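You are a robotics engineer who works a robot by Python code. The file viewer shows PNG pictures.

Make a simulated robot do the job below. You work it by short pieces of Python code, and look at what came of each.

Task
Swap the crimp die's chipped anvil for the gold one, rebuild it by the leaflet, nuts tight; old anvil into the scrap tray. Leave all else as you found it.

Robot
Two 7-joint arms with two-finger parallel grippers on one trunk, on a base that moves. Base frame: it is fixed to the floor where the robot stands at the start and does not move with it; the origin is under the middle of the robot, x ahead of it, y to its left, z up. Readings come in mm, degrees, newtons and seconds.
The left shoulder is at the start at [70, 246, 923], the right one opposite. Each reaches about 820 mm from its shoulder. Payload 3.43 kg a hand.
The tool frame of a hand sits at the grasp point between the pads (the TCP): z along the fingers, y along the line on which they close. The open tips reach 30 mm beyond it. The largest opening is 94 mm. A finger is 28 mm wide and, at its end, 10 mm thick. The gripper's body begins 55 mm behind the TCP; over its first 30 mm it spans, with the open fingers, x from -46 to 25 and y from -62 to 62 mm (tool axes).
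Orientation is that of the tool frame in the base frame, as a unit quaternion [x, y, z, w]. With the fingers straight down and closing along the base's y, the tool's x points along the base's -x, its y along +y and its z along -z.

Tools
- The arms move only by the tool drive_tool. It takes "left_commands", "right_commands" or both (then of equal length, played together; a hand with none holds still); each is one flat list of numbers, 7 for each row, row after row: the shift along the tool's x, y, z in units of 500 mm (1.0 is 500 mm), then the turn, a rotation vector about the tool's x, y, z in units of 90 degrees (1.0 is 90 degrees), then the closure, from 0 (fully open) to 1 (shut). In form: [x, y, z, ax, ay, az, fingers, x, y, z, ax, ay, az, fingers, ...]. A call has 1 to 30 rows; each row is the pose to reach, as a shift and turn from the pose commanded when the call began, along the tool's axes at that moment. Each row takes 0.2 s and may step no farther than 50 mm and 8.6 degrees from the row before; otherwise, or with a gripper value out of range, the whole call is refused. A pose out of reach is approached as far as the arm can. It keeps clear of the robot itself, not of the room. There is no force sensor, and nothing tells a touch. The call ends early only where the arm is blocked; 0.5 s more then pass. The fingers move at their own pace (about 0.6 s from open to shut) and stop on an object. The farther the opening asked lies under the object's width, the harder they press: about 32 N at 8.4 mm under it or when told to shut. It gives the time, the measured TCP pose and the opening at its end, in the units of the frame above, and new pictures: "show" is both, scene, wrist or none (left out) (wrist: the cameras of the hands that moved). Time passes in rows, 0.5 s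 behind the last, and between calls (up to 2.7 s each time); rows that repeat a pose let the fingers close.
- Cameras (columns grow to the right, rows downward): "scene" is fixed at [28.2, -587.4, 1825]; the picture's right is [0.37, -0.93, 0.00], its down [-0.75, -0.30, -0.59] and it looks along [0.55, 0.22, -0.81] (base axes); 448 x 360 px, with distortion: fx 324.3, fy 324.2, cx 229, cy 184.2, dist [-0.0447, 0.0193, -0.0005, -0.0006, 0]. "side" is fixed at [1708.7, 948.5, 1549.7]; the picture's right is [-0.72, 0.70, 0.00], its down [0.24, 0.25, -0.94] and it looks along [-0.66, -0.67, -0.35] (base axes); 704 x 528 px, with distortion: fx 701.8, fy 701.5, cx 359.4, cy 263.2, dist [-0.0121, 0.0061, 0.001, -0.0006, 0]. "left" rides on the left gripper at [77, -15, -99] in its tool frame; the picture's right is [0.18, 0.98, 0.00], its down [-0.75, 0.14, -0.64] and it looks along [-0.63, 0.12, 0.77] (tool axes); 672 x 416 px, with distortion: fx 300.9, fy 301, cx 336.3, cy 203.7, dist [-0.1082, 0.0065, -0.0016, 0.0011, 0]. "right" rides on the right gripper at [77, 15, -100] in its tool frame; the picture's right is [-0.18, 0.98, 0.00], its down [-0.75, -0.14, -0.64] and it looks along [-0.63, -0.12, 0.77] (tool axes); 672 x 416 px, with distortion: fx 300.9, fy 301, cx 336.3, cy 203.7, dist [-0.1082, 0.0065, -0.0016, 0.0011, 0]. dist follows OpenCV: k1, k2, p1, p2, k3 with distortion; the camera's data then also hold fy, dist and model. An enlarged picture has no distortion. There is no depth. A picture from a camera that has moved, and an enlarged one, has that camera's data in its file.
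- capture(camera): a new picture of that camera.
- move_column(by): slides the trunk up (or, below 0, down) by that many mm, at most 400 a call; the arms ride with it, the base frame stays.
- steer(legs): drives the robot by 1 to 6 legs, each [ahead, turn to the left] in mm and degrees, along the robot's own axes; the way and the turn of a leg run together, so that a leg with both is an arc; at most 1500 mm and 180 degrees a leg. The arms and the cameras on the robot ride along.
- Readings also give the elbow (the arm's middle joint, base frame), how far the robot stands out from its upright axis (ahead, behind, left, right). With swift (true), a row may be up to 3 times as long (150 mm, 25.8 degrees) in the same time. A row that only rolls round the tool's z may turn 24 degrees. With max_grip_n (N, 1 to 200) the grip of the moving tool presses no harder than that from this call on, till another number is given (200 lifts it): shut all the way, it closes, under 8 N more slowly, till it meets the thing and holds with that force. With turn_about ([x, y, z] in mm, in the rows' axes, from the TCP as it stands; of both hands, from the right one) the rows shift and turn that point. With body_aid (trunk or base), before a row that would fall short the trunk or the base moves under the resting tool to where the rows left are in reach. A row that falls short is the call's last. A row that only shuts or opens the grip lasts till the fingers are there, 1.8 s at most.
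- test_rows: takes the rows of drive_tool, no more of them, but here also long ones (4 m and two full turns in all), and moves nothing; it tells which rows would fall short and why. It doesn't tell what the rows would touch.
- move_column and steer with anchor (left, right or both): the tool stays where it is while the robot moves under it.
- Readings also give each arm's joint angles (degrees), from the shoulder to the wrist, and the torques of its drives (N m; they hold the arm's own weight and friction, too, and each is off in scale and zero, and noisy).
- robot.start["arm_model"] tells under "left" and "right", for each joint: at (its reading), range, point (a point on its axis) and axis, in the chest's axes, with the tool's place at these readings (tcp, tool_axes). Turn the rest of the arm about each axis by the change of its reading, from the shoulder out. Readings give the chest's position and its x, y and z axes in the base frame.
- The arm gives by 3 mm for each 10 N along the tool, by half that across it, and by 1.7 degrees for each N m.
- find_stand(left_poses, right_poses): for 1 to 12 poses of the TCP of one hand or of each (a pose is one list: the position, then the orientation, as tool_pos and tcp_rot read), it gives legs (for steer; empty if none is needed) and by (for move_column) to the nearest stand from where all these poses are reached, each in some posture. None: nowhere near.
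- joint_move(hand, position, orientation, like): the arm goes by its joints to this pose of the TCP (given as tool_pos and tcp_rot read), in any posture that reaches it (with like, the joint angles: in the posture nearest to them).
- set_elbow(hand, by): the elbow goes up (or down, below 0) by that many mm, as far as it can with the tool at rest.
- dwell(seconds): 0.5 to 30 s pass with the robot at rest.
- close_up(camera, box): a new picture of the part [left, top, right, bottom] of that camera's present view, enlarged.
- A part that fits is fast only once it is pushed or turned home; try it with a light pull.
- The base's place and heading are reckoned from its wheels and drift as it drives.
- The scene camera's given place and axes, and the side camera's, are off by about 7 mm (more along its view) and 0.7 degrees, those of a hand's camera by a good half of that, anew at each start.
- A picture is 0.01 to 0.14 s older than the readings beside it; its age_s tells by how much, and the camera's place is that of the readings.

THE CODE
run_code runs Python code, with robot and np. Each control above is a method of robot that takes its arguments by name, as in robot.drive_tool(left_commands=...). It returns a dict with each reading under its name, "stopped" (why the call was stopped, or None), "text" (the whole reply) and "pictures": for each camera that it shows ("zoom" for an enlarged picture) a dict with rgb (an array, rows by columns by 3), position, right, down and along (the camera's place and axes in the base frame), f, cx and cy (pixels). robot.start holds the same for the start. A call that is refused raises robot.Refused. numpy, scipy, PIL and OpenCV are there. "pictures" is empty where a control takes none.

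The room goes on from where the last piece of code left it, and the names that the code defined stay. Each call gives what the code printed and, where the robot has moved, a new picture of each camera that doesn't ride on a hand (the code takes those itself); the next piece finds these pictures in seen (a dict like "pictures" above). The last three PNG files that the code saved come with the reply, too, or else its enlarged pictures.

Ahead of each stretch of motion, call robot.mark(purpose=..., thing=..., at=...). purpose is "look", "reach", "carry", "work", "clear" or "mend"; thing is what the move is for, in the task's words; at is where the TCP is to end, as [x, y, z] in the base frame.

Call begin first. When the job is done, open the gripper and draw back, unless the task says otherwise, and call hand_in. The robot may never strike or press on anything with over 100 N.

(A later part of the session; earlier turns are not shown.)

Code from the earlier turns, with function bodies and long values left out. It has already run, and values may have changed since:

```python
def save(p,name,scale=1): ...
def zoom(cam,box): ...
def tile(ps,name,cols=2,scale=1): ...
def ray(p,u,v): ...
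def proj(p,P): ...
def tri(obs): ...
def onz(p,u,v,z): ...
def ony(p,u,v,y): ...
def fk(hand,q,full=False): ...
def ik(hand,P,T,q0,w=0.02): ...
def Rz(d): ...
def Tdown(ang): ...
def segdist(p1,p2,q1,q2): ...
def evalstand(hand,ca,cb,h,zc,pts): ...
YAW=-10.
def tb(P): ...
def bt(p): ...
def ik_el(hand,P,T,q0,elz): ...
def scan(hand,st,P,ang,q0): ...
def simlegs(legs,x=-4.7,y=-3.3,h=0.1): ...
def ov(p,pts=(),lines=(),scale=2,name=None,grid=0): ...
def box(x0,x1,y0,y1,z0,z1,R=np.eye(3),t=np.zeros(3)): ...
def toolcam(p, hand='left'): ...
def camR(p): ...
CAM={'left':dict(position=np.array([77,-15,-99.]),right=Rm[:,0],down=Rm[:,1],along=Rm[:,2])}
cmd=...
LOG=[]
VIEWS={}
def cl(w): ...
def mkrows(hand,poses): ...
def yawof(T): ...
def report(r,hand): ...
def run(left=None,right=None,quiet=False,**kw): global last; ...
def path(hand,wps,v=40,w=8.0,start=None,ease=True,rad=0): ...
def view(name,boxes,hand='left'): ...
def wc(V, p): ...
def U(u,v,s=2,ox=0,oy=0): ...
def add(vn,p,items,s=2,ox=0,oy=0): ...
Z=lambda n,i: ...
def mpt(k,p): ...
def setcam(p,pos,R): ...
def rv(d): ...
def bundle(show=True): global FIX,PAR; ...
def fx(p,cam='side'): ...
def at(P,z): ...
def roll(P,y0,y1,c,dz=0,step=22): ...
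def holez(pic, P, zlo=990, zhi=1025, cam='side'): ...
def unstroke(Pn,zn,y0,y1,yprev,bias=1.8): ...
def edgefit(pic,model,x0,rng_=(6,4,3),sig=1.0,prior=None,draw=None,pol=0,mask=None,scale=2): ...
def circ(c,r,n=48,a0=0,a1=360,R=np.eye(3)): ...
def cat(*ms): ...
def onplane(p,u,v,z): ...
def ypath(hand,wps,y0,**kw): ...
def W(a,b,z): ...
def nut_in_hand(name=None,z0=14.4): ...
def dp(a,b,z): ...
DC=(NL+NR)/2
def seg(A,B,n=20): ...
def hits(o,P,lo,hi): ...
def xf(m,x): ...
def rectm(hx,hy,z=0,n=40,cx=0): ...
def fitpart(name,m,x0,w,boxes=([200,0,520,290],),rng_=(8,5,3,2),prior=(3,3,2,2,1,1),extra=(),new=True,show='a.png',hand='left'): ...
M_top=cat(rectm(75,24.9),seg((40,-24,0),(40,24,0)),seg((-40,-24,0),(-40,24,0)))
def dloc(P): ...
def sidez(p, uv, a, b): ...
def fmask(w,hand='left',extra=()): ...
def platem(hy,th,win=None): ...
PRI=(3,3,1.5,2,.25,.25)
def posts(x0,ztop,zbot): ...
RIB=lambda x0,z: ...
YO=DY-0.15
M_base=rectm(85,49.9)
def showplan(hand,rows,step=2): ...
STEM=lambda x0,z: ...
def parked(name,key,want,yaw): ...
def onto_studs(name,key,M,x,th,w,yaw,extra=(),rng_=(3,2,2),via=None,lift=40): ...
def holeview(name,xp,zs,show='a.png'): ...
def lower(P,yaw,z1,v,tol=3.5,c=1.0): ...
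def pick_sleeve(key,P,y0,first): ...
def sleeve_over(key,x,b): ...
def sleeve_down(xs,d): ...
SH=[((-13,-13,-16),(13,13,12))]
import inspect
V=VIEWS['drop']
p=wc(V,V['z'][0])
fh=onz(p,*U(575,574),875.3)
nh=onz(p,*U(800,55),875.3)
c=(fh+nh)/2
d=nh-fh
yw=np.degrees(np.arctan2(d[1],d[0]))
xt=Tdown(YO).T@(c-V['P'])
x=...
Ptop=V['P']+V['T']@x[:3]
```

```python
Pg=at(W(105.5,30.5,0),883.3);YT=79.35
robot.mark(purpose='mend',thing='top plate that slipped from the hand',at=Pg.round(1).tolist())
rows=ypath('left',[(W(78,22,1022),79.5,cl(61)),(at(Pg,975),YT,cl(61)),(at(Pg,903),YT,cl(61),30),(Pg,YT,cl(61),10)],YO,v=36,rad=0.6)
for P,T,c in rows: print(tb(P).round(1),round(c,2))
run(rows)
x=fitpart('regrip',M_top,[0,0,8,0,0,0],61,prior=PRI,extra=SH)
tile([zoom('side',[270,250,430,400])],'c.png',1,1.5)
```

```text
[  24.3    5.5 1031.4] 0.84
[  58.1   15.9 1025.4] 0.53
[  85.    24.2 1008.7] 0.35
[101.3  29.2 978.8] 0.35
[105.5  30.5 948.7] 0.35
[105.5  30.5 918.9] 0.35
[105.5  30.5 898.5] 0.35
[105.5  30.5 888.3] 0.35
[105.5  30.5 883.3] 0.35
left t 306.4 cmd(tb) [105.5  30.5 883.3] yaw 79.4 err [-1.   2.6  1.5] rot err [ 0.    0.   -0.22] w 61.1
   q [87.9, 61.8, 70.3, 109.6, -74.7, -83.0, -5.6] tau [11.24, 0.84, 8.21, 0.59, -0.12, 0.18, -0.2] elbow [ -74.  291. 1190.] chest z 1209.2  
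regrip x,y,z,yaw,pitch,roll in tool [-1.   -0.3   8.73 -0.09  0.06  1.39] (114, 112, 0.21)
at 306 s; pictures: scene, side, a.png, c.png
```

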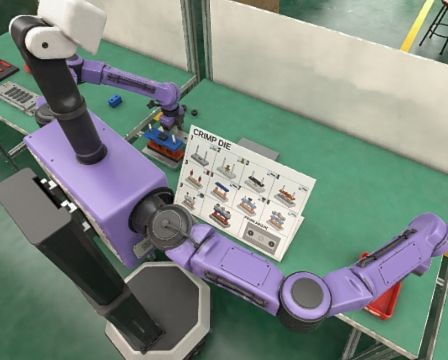

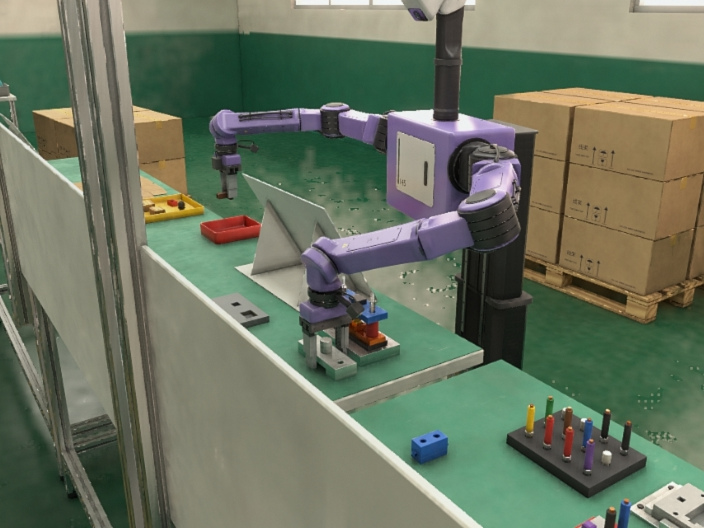

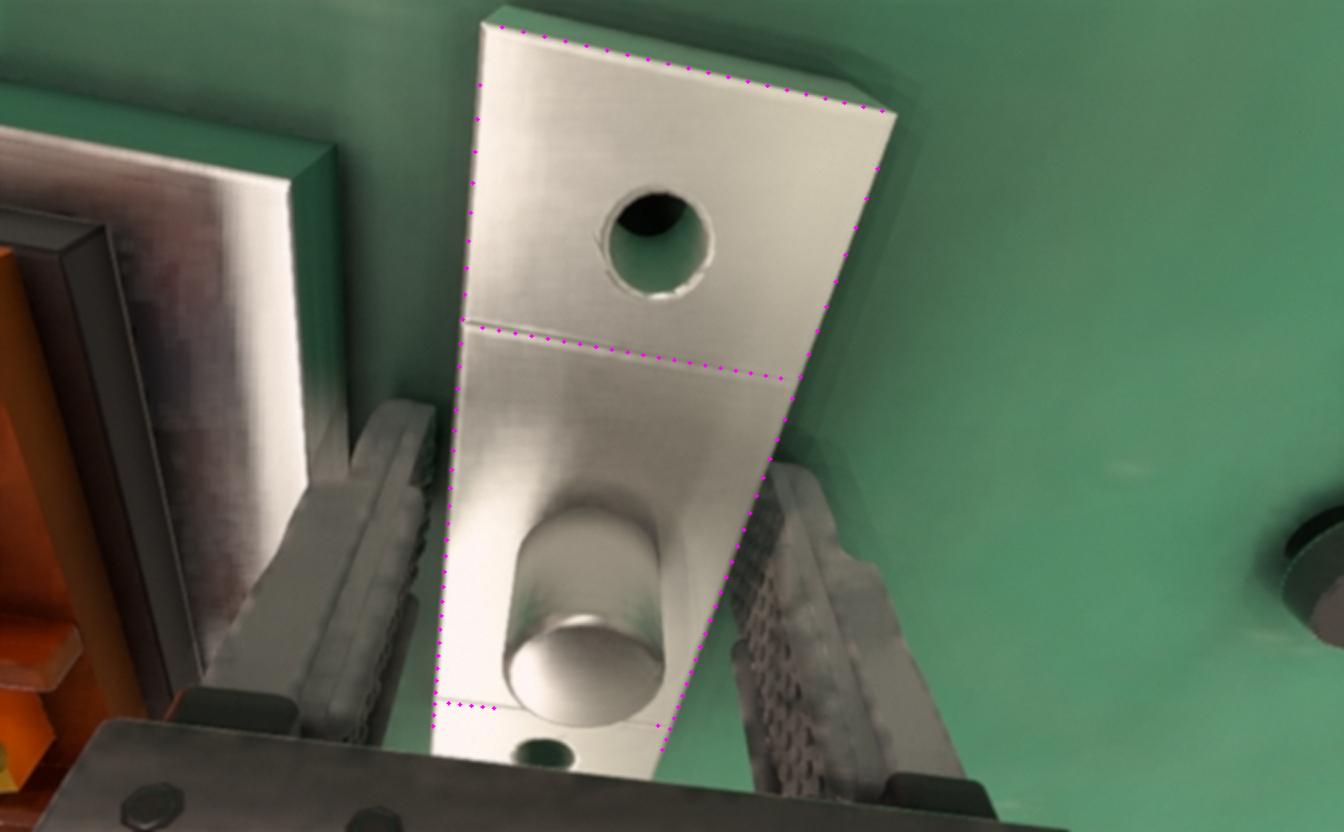

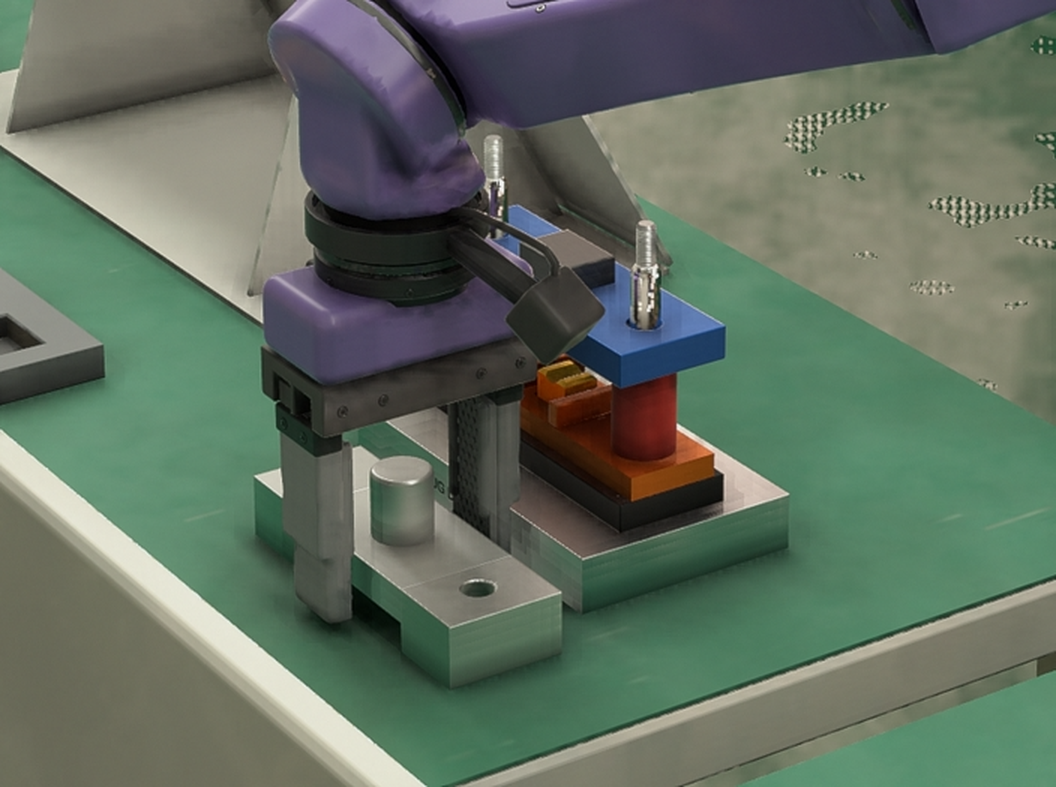

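```python
Pg=cmd['left'][0]+Tdown(YT)@np.array([-1.0,-0.3,1.3])
run([(Pg,Tdown(YT),cl(56)),(Pg,Tdown(YT),1.0),(Pg,Tdown(YT),1.0)],max_grip_n=200)
x0=fitpart('regrip2',M_top,[0,0,7.4,0,0,0],50,prior=PRI,extra=SH,show=None)
robot.mark(purpose='carry',thing='top plate',at=dp(0,0,982.5).round(1).tolist())
run([(Pg+[0,0,dz],Tdown(YT),1.0) for dz in (1.5,4.5,9,15,22,29,34,36)])
x1=fitpart('regrip3',M_top,x0,50,prior=PRI,extra=SH)
tile([zoom('side',[270,250,430,400])],'c.png',1,1.5)
```

```text
left t 307.2 cmd(tb) [105.2  29.5 882. ] yaw 79.3 err [-1.1  3.5  2.5] rot err [-0.09 -0.07 -0.15] w 49.8
   q [87.9, 61.7, 70.2, 109.5, -74.7, -82.8, -5.7] tau [10.13, 0.9, 7.32, 0.84, -0.22, 0.58, -0.24] elbow [ -70.  291. 1194.] chest z 1209.4  
regrip2 x,y,z,yaw,pitch,roll in tool [-0.85  0.09  8.27 -0.07  0.03  0.93] (97, 96, 0.19)
left t 309.9 cmd(tb) [105.2  29.5 918. ] yaw 79.3 err [-0.9  0.3 -0.4] rot err [-0.09 -0.07 -0.22] w 24.4
   q [89.9, 63.3, 73.1, 111.8, -70.8, -88.2, -3.7] tau [13.66, 0.75, 10.4, 0.2, 0.03, 0.05, -0.2] elbow [ -79.  297. 1203.] chest z 1211.3  
regrip3 x,y,z,yaw,pitch,roll in tool [-0.27 -1.19  8.54  0.08 -4.11  0.9 ] (45, 38, 0.39)
at 310 s; pictures: scene, side, a.png, c.png
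```

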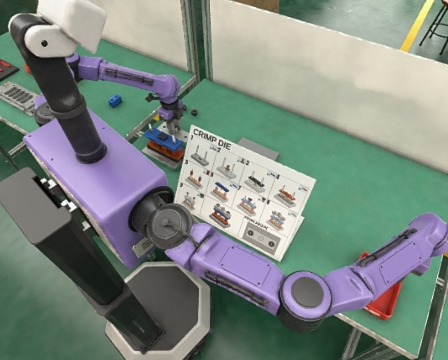

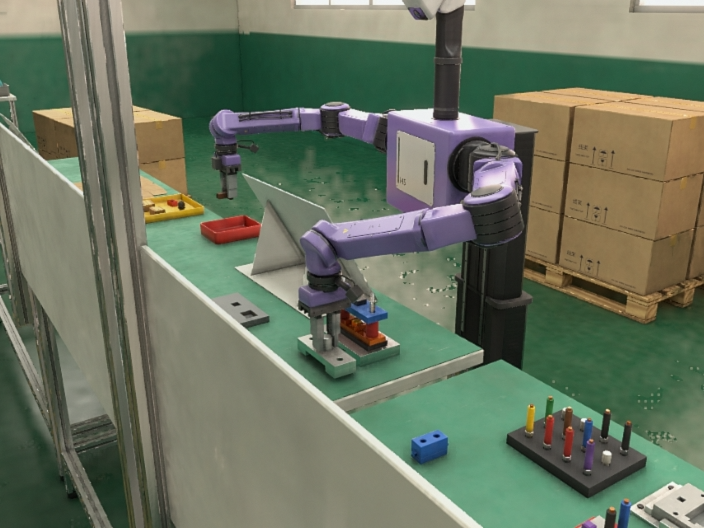

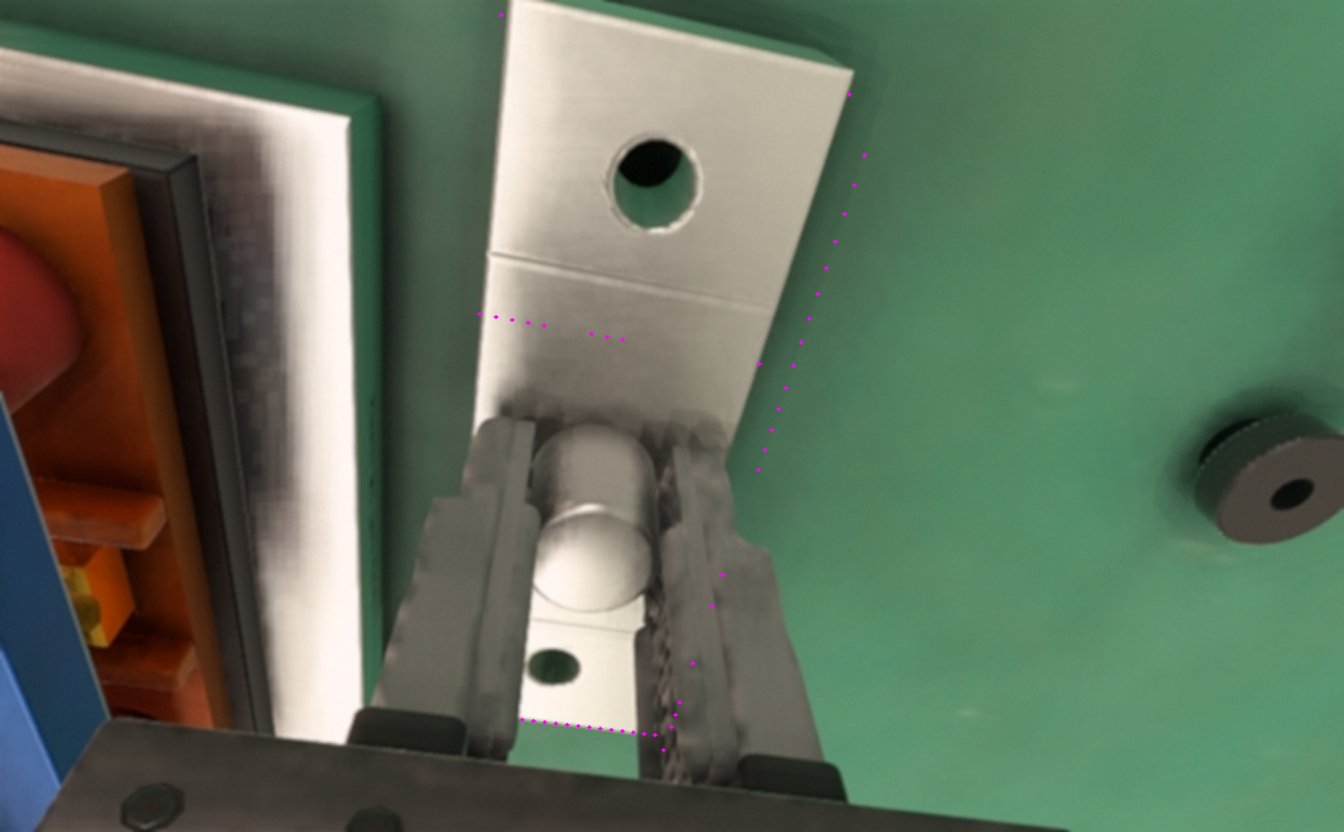

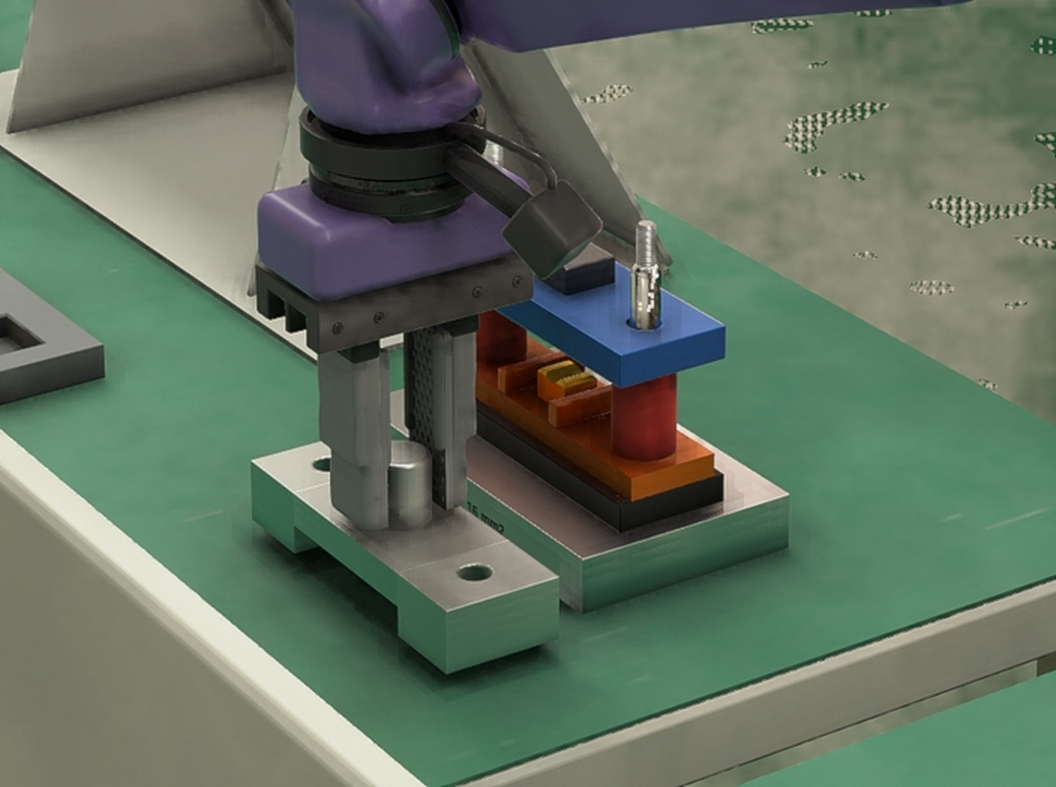

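```python
V=VIEWS['regrip3'];p=toolcam(V['z'][0])
for z in (32,34,36,38,40):
    A=onz(p,*U(512,0),z);B=onz(p,*U(853,71),z);h1=onz(p,*U(654,183),z);h2=onz(p,*U(553,665),z)
    print(z,np.linalg.norm(h1-h2).round(1),h1.round(1),h2.round(1))
SH2=[((-16,-30,-30),(16,30,36))]
xa=fitpart('regrip3',M_top,[-.8,0,36,0,0,0],24,prior=(3,3,3,3,2,1),extra=SH2,new=False,rng_=(14,8,4,3,2),show='b.png')
xb=fitpart('regrip4',M_top,xa,24,prior=(3,3,3,3,2,1),extra=SH2,rng_=(14,8,4,3,2))
tile([zoom('side',[270,250,430,400])],'c.png',1,1.5)
for k,V in VIEWS.items():
    if 'fit' in V: print(k,V['fit'].round(2),V['r'].get('left_width'),V['r'].get('left_joint torques'))
```

```text
32 106.6 [56.5 -0.5 32. ] [-50.1  -0.4  32. ]
34 108.2 [56.  -0.3 34. ] [-52.1  -0.2  34. ]
36 109.8 [55.6 -0.1 36. ] [-54.1  -0.1  36. ]
38 111.4 [55.2  0.1 38. ] [-56.2   0.1  38. ]
40 113.0 [54.8  0.3 40. ] [-58.2   0.3  40. ]
regrip3 x,y,z,yaw,pitch,roll in tool [ 0.4   0.24 34.37 -0.13 -0.5   0.82] (70, 70, 0.24)
regrip4 x,y,z,yaw,pitch,roll in tool [ 0.4   0.22 34.26 -0.1  -0.61  1.  ] (70, 70, 0.22)
tmp [-0.42  0.17 12.96 -0.   -1.78  0.17] 24.9 [5.65, -0.34, 6.15, 0.68, 0.03, 0.45, -0.22]
top_open [-0.58 -0.71 12.88 -0.12  1.33  0.34] 63.6 [8.66, 0.04, 7.62, -0.01, -0.07, 0.12, -0.22]
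top_grip [-0.65 -0.02 12.35 -0.05  0.48  0.65] 49.6 [9.35, -0.67, 7.4, -0.43, -0.08, 0.19, -0.22]
top_up [-0.64 -0.05 12.34 -0.03  0.4   0.52] 49.6 [10.47, -1.91, 9.18, -2.19, 0.0, -0.02, -0.17]
top_park [-0.68 -0.01 11.12  0.09  0.43  0.98] 62.9 [14.26, 1.02, 8.75, -0.18, 0.05, -0.01, -0.16]
v8b [-1.02  0.42 79.39  0.16 -0.18  0.01] 43.5 [9.54, -1.35, 7.72, -0.83, -0.07, 0.22, -0.15]
punch_grip [-0.48  0.59 20.01 -1.86  0.03 -0.06] 23.1 [9.89, -0.79, 8.12, 0.42, 0.17, 0.15, -0.17]
punch_up [-0.5   0.43 20.05 -1.44  0.06 -0.12] 23.1 [9.64, -1.04, 8.23, -1.53, 0.04, 0.0, -0.2]
punch_down [-0.38  0.33 19.92 -1.12 -0.06  0.01] 23.1 [18.04, 0.95, 8.26, -1.48, -0.15, 0.24, -0.23]
punch_park [ 0.12 -0.32 19.9  -0.27  0.23  0.32] 38.3 [17.07, 0.82, 7.92, -1.82, -0.11, 0.11, -0.22]
blue_open [-0.36  0.25 16.98 -0.22 -0.02 -0.02] 64.5 [8.76, -0.98, 7.72, -0.02, -0.09, 0.14, -0.23]
blue_grip [-0.25 -0.01 17.38  0.02 -0.02 -0.05] 49.7 [10.16, -0.25, 8.14, 0.04, -0.06, 0.11, -0.19]
blue_up [-0.3   0.03 17.34  0.07 -0.   -0.13] 49.7 [10.06, -1.67, 8.58, -1.87, 0.08, -0.01, -0.18]
blue_park [-0.23  0.15 18.77  0.13 -0.05 -0.  ] 62.9 [16.09, 0.8, 8.42, -0.86, -0.02, 0.13, -0.24]
slL_open [-0.66  1.07 12.86 -0.   -1.42 -0.01] 41.6 [7.11, -0.41, 6.93, 1.12, -0.1, 0.22, -0.24]
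slL_grip [ 0.22  0.11 11.85  0.   -0.96  0.03] 24.8 [7.82, -0.75, 7.59, 0.66, -0.04, 0.05, -0.18]
slL_up [ 0.59 -0.05 11.37 -0.   -0.1  -0.05] 24.8 [7.84, -2.29, 7.81, -1.5, 0.02, 0.06, -0.17]
slL_park [ 1.17  0.48 10.53  0.   -0.27  0.05] 39.8 [18.71, 1.67, 7.1, -0.96, -0.11, 0.21, -0.18]
slR_open [ 1.27 -1.93 12.21 -0.   -0.15 -0.01] 41.9 [10.44, 0.86, 7.77, 0.17, -0.11, 0.23, -0.24]
slR_up [ 0.37 -0.05 12.09  0.   -0.23  0.02] 24.7 [10.93, -0.91, 7.74, -1.92, 0.06, 0.03, -0.19]
slR_park [ 0.8  -0.19 10.23  0.   -0.35  0.05] 39.5 [18.82, 1.38, 6.97, -1.37, -0.04, 0.13, -0.17]
or_open [-4.46  0.2  21.84  0.36  0.01 -0.  ] 55.6 [9.01, 0.2, 7.45, 0.76, -0.13, 0.22, -0.23]
or_grip [-4.32 -0.08 21.71 -0.05  0.02 -0.01] 40.0 [9.46, 0.15, 7.66, 0.89, 0.04, 0.01, -0.13]
or_up [-4.48  0.   22.64  0.04 -0.   -0.02] 40.0 [9.61, -0.54, 8.28, -1.55, 0.01, 0.02, -0.23]
or_park [-5.43 -0.25 21.89  0.04 -0.02 -0.03] 53.0 [11.76, 0.69, 8.56, 0.26, -0.02, 0.12, -0.17]
bk_open [-4.44 -0.61 20.65  0.04 -0.01  0.01] 64.8 [8.88, 0.88, 7.37, 1.26, -0.11, 0.2, -0.2]
bk_grip [-4.36 -0.19 20.39  0.06  0.    0.01] 49.9 [9.3, 1.12, 7.49, 1.31, -0.1, 0.19, -0.14]
bk_up [-4.3  -0.05 20.64 -0.01  0.05  0.02] 49.9 [10.81, -1.54, 9.39, -1.2, 0.04, 0.04, -0.15]
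bk_park [-4.95  0.85 21.32 -0.1   0.17  0.02] 62.8 [14.09, 1.77, 9.14, -0.24, -0.06, -0.01, -0.14]
an_open [-3.87  0.52 47.35  0.06 -0.    0.  ] 34.4 [8.93, 0.12, 7.27, 0.92, -0.16, 0.2, -0.23]
gold_hi [ -5.04  -1.5  101.    -0.75   0.03   0.02] 36.3 [17.27, 1.56, 8.8, -0.97, -0.06, 0.08, -0.21]
gold_open [-5.88  0.95 47.7  -1.36  0.84  0.02] 34.5 [17.31, 1.12, 8.87, -0.15, -0.06, 0.03, -0.14]
gold_pre [-4.78 -0.72 78.21  0.13 -0.29  0.02] 15.5 [9.02, 1.05, 7.92, 0.51, -0.13, 0.19, -0.25]
gold_pre2 [-5.55 -0.64 58.74  0.1  -0.4   0.01] 15.5 [9.2, 0.75, 8.28, 0.92, -0.17, 0.2, -0.2]
gold_in [-4.5   0.34 45.57  0.12 -0.31  0.03] 15.5 [7.87, 0.1, 6.06, 0.88, 0.18, 0.47, -0.24]
bk_re [-4.58 -0.46 20.64 -0.04  0.03 -0.  ] 64.3 [14.6, 1.82, 8.86, 0.66, -0.08, 0.12, -0.22]
bk_re2 [-4.56  0.06 20.35 -0.46 -0.   -0.04] 49.8 [15.96, 0.7, 9.97, 0.1, -0.14, 0.13, -0.18]
bk_pre [ -4.56   0.05 156.53   0.1   -0.01   0.  ] 49.8 [10.29, 0.25, 9.26, -1.07, -0.12, 0.22, -0.2]
bk_mid [-3.87 -0.14 19.35  0.03 -0.1  -0.03] 49.8 [11.05, 1.62, 9.39, 0.99, -0.4, 0.05, -0.22]
bk_seat [-3.91 -0.2  19.22  0.08 -0.04 -0.02] 49.8 [11.0, 1.93, 9.35, 1.49, -0.21, -0.16, -0.05]
or_re [-2.76  1.01 22.55 -0.04 -0.14 -0.02] 54.1 [10.78, 1.47, 8.41, 0.5, -0.11, 0.2, -0.1]
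or_re2 [-3.8  -0.08 22.36 -0.11 -0.   -0.02] 39.8 [10.57, 2.11, 7.92, -0.52, -0.23, -0.16, -0.2]
or_pre [ -3.8    0.46 155.68   0.1   -0.01   0.  ] 39.8 [8.81, 0.43, 8.1, -0.63, -0.1, 0.18, -0.23]
or_seat [-3.93 -0.12 22.33 -0.07  0.01 -0.04] 39.8 [8.12, 1.04, 6.92, 1.5, 0.0, 0.75, -0.24]
slR_re [ 1.01  0.25 13.69  0.   -0.32  0.1 ] 42.5 [18.55, 1.68, 6.56, -0.59, -0.15, 0.2, -0.16]
slR_re2 [ 0.48 -0.04 13.4   0.   -0.23  0.17] 24.6 [18.43, 0.33, 6.71, -0.99, -0.05, 0.18, -0.15]
slR_pre [ 55.97  -2.13 154.12   0.01   0.08  -0.06] 24.6 [9.9, 0.14, 7.89, -1.43, -0.11, 0.2, -0.15]
slL_re [ 0.53 -0.12 12.52  0.   -0.4   0.16] 41.7 [17.89, 1.88, 7.41, -0.61, -0.1, 0.15, -0.21]
slL_re2 [ 0.23 -0.03 12.29  0.   -0.31  0.21] 24.9 [18.1, 1.82, 7.26, -0.34, -0.12, 0.11, -0.16]
slL_pre [-55.05   0.04 153.08  -0.13   0.6   -0.26] 24.9 [7.13, -1.04, 7.44, -0.74, -0.13, 0.2, -0.2]
blue_re [ 0.04  0.01 17.77  0.06  0.01 -0.01] 62.8 [15.49, 2.08, 7.95, -0.3, -0.1, 0.09, -0.17]
blue_re2 [-0.01  0.14 18.05  0.1   0.02 -0.02] 50.0 [14.89, 1.65, 7.21, -0.21, -0.21, 0.04, -0.26]
blue_pre [ -0.01   0.74 155.06   0.1   -0.01   0.  ] 50.0 [10.04, -0.07, 8.28, -0.75, -0.06, 0.06, -0.16]
blue_seat [ 0.07  0.04 17.75 -0.1   0.25 -0.16] 50.0 [8.97, -0.25, 7.5, -0.01, 0.0, 0.13, -0.2]
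punch_re [ 0.16  0.1  19.48 -0.47  0.3   0.75] 39.3 [17.28, 1.94, 8.02, -0.44, -0.12, 0.16, -0.17]
punch_re2 [-0.03  0.14 19.72 -0.8   0.1   0.01] 23.4 [17.14, 0.94, 7.81, -0.8, 0.01, 0.18, -0.19]
punch_pre [-0.06 -0.66 66.53 -0.01  0.07  0.01] 23.4 [8.94, -0.03, 7.8, -0.37, -0.11, 0.19, -0.22]
punch_seat [-0.42  0.38 19.13  0.37  0.41  1.5 ] 40.3 [8.99, -0.37, 7.91, 0.07, -0.02, 0.24, -0.14]
top_re [-0.82 -1.69 13.06  0.37  0.12  1.06] 63.7 [13.57, 1.35, 9.09, -0.51, -0.12, 0.16, -0.23]
top_re2 [-0.69  0.09 12.61  0.24  0.14  1.1 ] 49.8 [12.86, 0.41, 8.91, 0.74, 0.33, 0.36, -0.14]
top_pre [ -0.69   0.14 161.2    0.12  -0.     0.  ] 0.1 [8.4, -0.13, 7.56, -1.19, -0.14, 0.22, -0.22]
drop [ 30.97  97.58 157.76   0.27  -0.09  -0.46] 0.1 [8.4, -0.13, 7.56, -1.19, -0.14, 0.22, -0.22]
regrip [-1.   -0.3   8.73 -0.09  0.06  1.39] 61.1 [11.24, 0.84, 8.21, 0.59, -0.12, 0.18, -0.2]
regrip2 [-0.85  0.09  8.27 -0.07  0.03  0.93] 49.8 [10.13, 0.9, 7.32, 0.84, -0.22, 0.58, -0.24]
regrip3 [ 0.4   0.24 34.37 -0.13 -0.5   0.82] 24.4 [13.66, 0.75, 10.4, 0.2, 0.03, 0.05, -0.2]
regrip4 [ 0.4   0.22 34.26 -0.1  -0.61  1.  ] 24.4 [13.66, 0.75, 10.4, 0.2, 0.03, 0.05, -0.2]
at 310 s; pictures: b.png, a.png, c.png
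```

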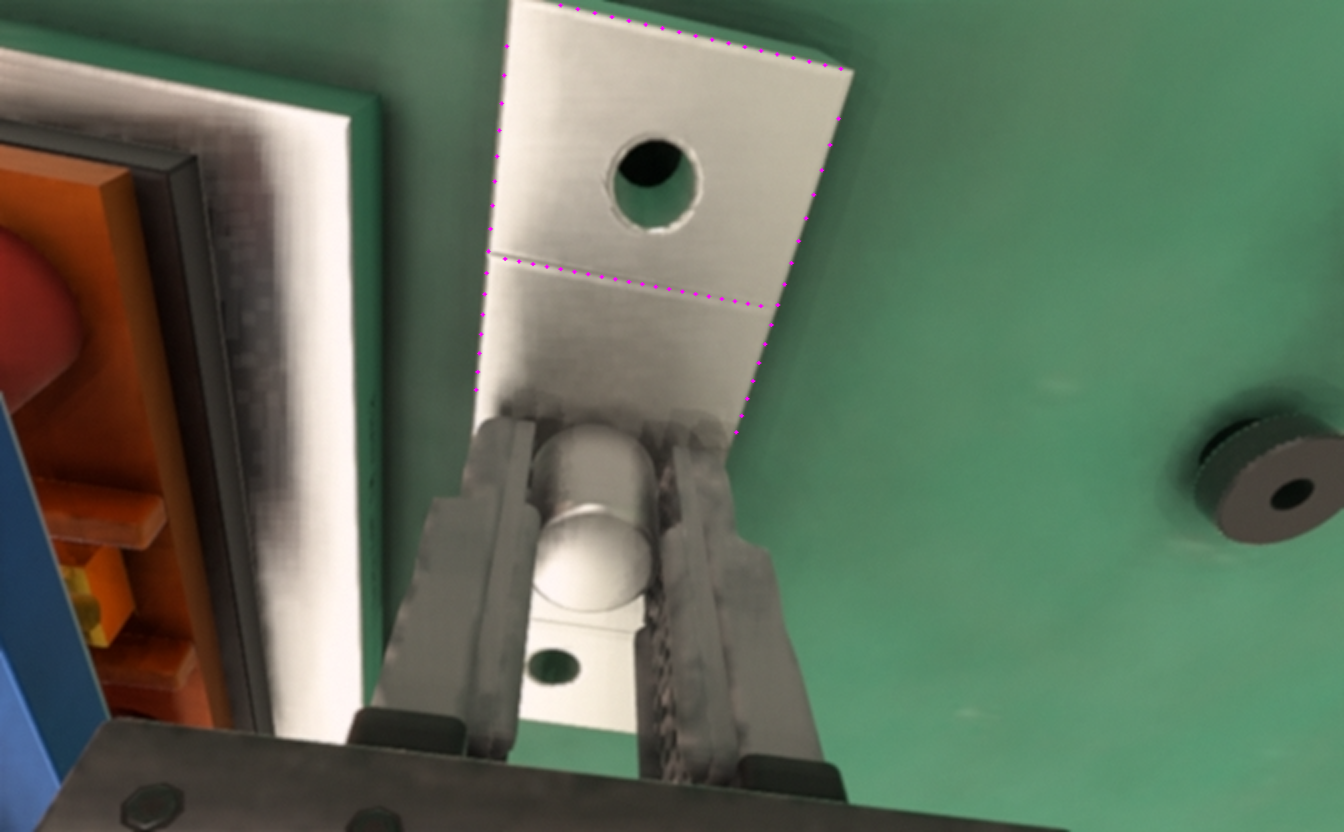

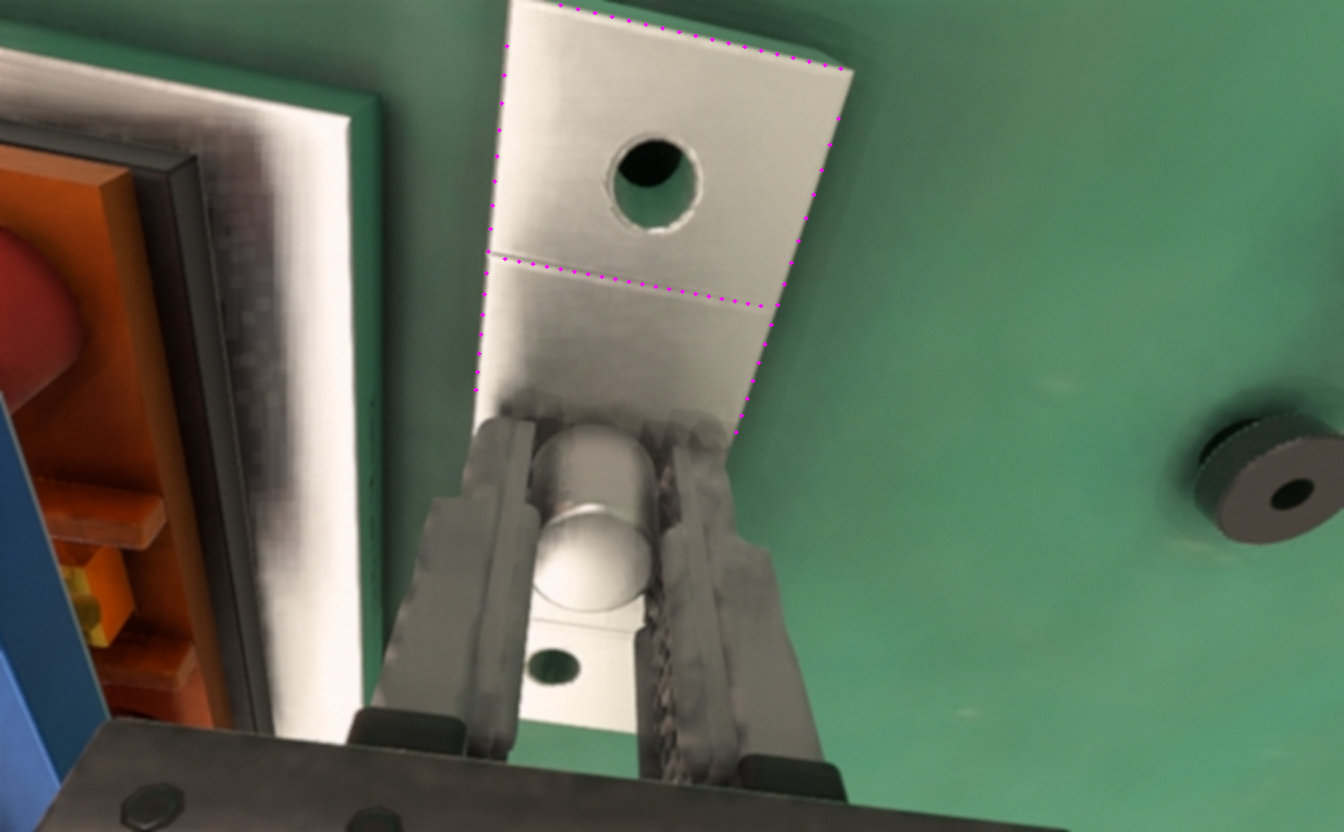

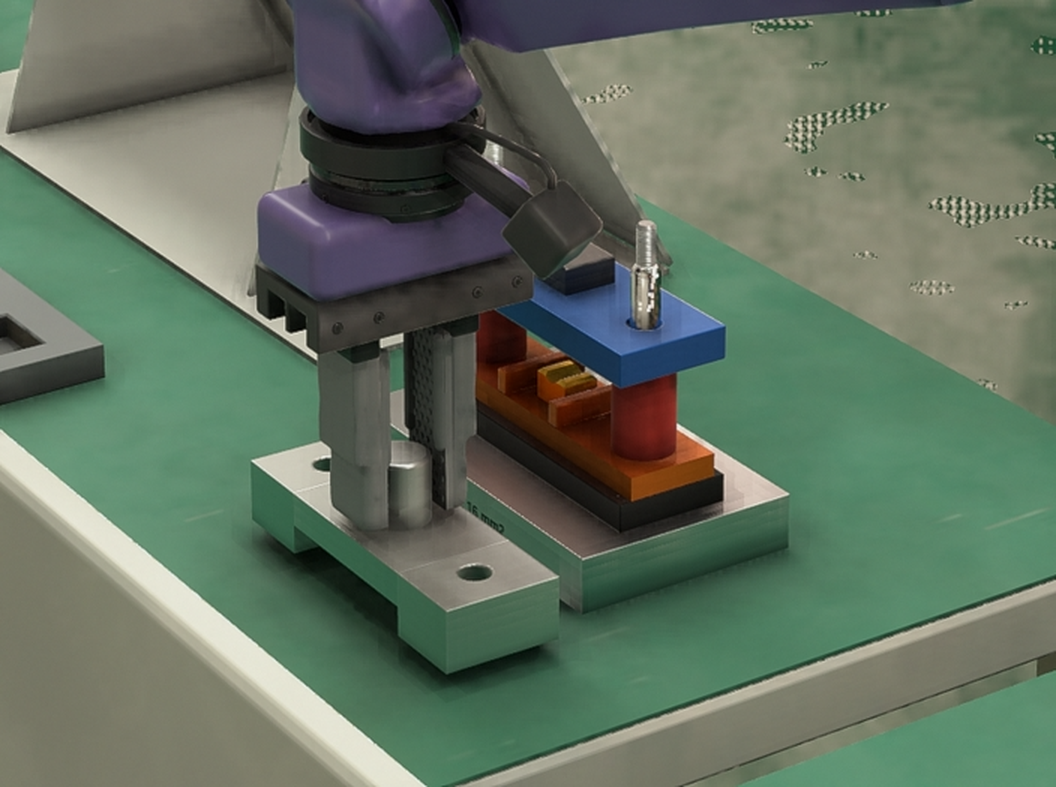

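```python
r=robot.dwell(seconds=3);last=r
print(r['left_width'],r['left_joint torques'],r['left_tool_pos'])
xb=fitpart('regrip5',M_top,xa,24,prior=(3,3,3,3,2,1),extra=SH2,rng_=(14,8,4,3,2))
print(r['text'])
```

```text
24.4 [13.18, 1.39, 9.97, 0.58, -0.01, 0.11, -0.18] [849.0, -25.9, 917.5]
regrip5 x,y,z,yaw,pitch,roll in tool [ 0.41  0.22 34.25 -0.11 -0.6   1.01] (70, 70, 0.23)
t: 312.9
left_tool_pos: [849.0, -25.9, 917.5]
left_tcp_rot: [0.771, 0.637, 0.0, 0.001]
left_width: 24.4
left_joint angles: [89.9, 63.3, 73.1, 111.8, -70.7, -88.2, -3.7]
left_joint torques: [13.18, 1.39, 9.97, 0.58, -0.01, 0.11, -0.18]
left_elbow: [715.0, 269.3, 1202.6]
right_tool_pos: [495.7, -870.1, 1009.3]
right_tcp_rot: [0.088, 0.996, 0.001, 0.0]
right_width: 35.3
right_joint angles: [105.9, 83.4, 69.9, 68.2, -53.6, -105.0, 5.8]
right_joint torques: [10.17, -5.02, 8.63, -0.67, -0.03, -0.05, 0.02]
right_elbow: [247.6, -647.5, 1217.2]
trunk travel left (down, up): [-788.0, 52.0]
robot x, y, heading: [327.9, -103.8, -22.1]
stands out: [513.0, 272.0, 564.0, 704.0]
chest position: [326.0, -103.1, 1211.3]
chest axes: [[0.9275, -0.3738, -0.0007], [0.3738, 0.9275, 0.0001], [0.0006, -0.0004, 1.0]]
at 313 s; pictures: scene, side, a.png
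```

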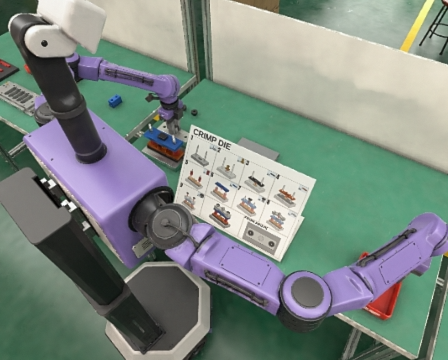

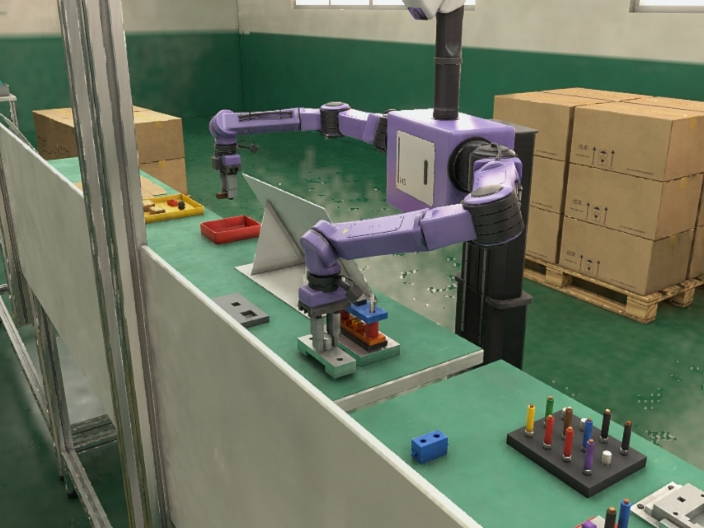

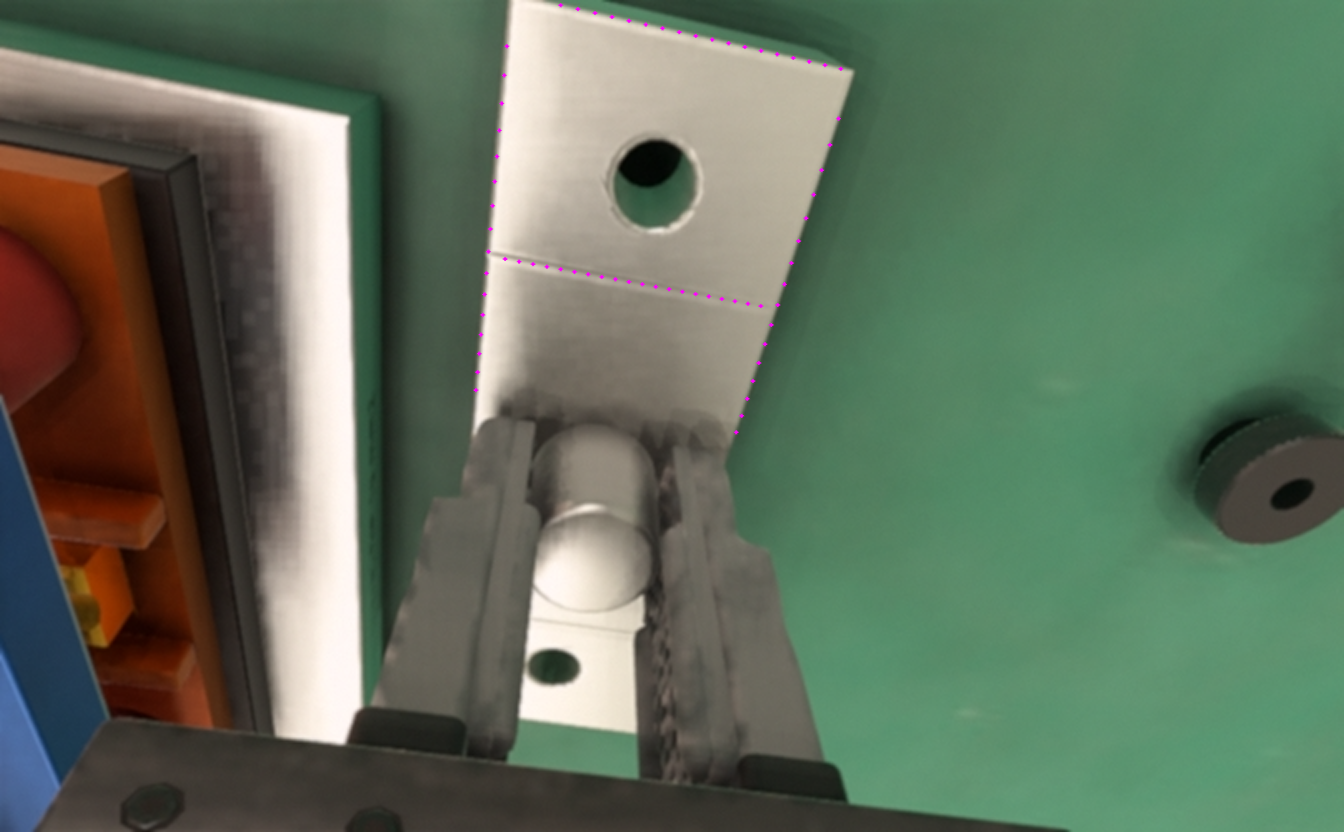

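```python
zt=991.7+4+35+26
robot.mark(purpose='carry',thing='top plate',at=dp(0,-0.7,975.5+35).round(1).tolist())
P=cmd['left'][0].copy()
run([(P+[0,0,dz],Tdown(YT),1.0) for dz in (2,7,15,26,38,50,60,66,68)])
xc=fitpart('regrip6',M_top,xb,24,prior=(3,3,3,3,2,1),extra=SH2,rng_=(8,4,3,2))
assert abs(xc[2]-xb[2])<0.8 and abs(last['left_width']-24.4)<0.6
G=dp(0,-xc[0]-0.3,zt)
rows=ypath('left',[(W(100,28,zt-8),YT,1,14),(W(75,20,zt+8),YT,1,14),(G+[0,0,7],YO,1,14),(G,YO,1,5)],YT,rad=0.8)
for P_,T,c in rows: print(tb(P_).round(1),end=' ')
run(rows)
xp=fitpart('top_pre',M_top,xc,24,prior=(3,3,3,3,2,1),extra=SH2,rng_=(6,3,2),show='b.png')
xbase=fitpart('top_pre',M_base,[xp[0],0,zt-873.2,0,0,0],24,prior=(3,3,1.5,1,.15,.15),new=False,rng_=(6,3,2),extra=[((xp[0]-76.5,-26.5,xp[2]-1),(xp[0]+76.5,26.5,xp[2]+27))],show=None)
print('offset base-plate',(xbase-xp)[[0,1,3]].round(2))
o=holeview('top_pre',xp,zt-991.7+1.3)
tile([zoom('side',[290,240,430,360])],'c.png',1,1.5)
```

```text
left t 315.5 cmd(tb) [105.2  29.5 986. ] yaw 79.3 err [-0.5  2.2 -1. ] rot err [-0.09 -0.07 -0.22] w 24.4
   q [99.2, 65.6, 74.7, 114.9, -59.4, -98.5, 0.0] tau [13.41, 0.42, 10.32, -0.55, 0.03, 0.0, -0.24] elbow [ -84.  308. 1223.] chest z 1205.4  
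regrip6 x,y,z,yaw,pitch,roll in tool [ 0.39  0.23 34.24 -0.06 -0.79  1.24] (70, 70, 0.22)
[104.6  29.3 992.5] [ 103.6   29.  1005.6] [ 102.5   28.7 1018.7] [ 101.4   28.4 1031.8] [  99.2   27.7 1044.2] [  92.2   25.5 1053.5] [  81.6   22.1 1060.2] [  70.1   18.5 1064. ] [  57.7   14.7 1064.4] [  45.1   10.9 1064.3] [  32.6    7.  1064.1] [  20.     3.2 1063.9] [  10.4    0.2 1062.7] [   7.3   -0.7 1059. ] [   7.3   -0.7 1056.7] left t 318.8 cmd(tb) [   7.3   -0.7 1056.7] yaw 79.6 err [-1.3  0.6  0.9] rot err [-0.01 -0.16 -0.08] w 24.3
   q [109.6, 69.2, 77.0, 134.4, -46.8, -108.1, 20.5] tau [9.95, -0.22, 8.69, -1.32, -0.13, 0.19, -0.22] elbow [-103.  320. 1248.] chest z 1211.2  
top_pre x,y,z,yaw,pitch,roll in tool [ 0.5  -0.16 34.21 -0.11  0.18  0.51] (69, 69, 0.03)
top_pre x,y,z,yaw,pitch,roll in tool [  0.39  -0.7  184.     0.11  -0.01   0.  ] (39, 39, 0.01)
offset base-plate [-0.12 -0.53  0.22]
hole [55.66 -0.17  6.4 ] (41, 39, 0.31) stud [55.62 -0.37  3.98] (29, 28, 0.24) offset [-0.04 -0.2 ]
at 319 s; pictures: scene, side, b.png, a.png, c.png
```

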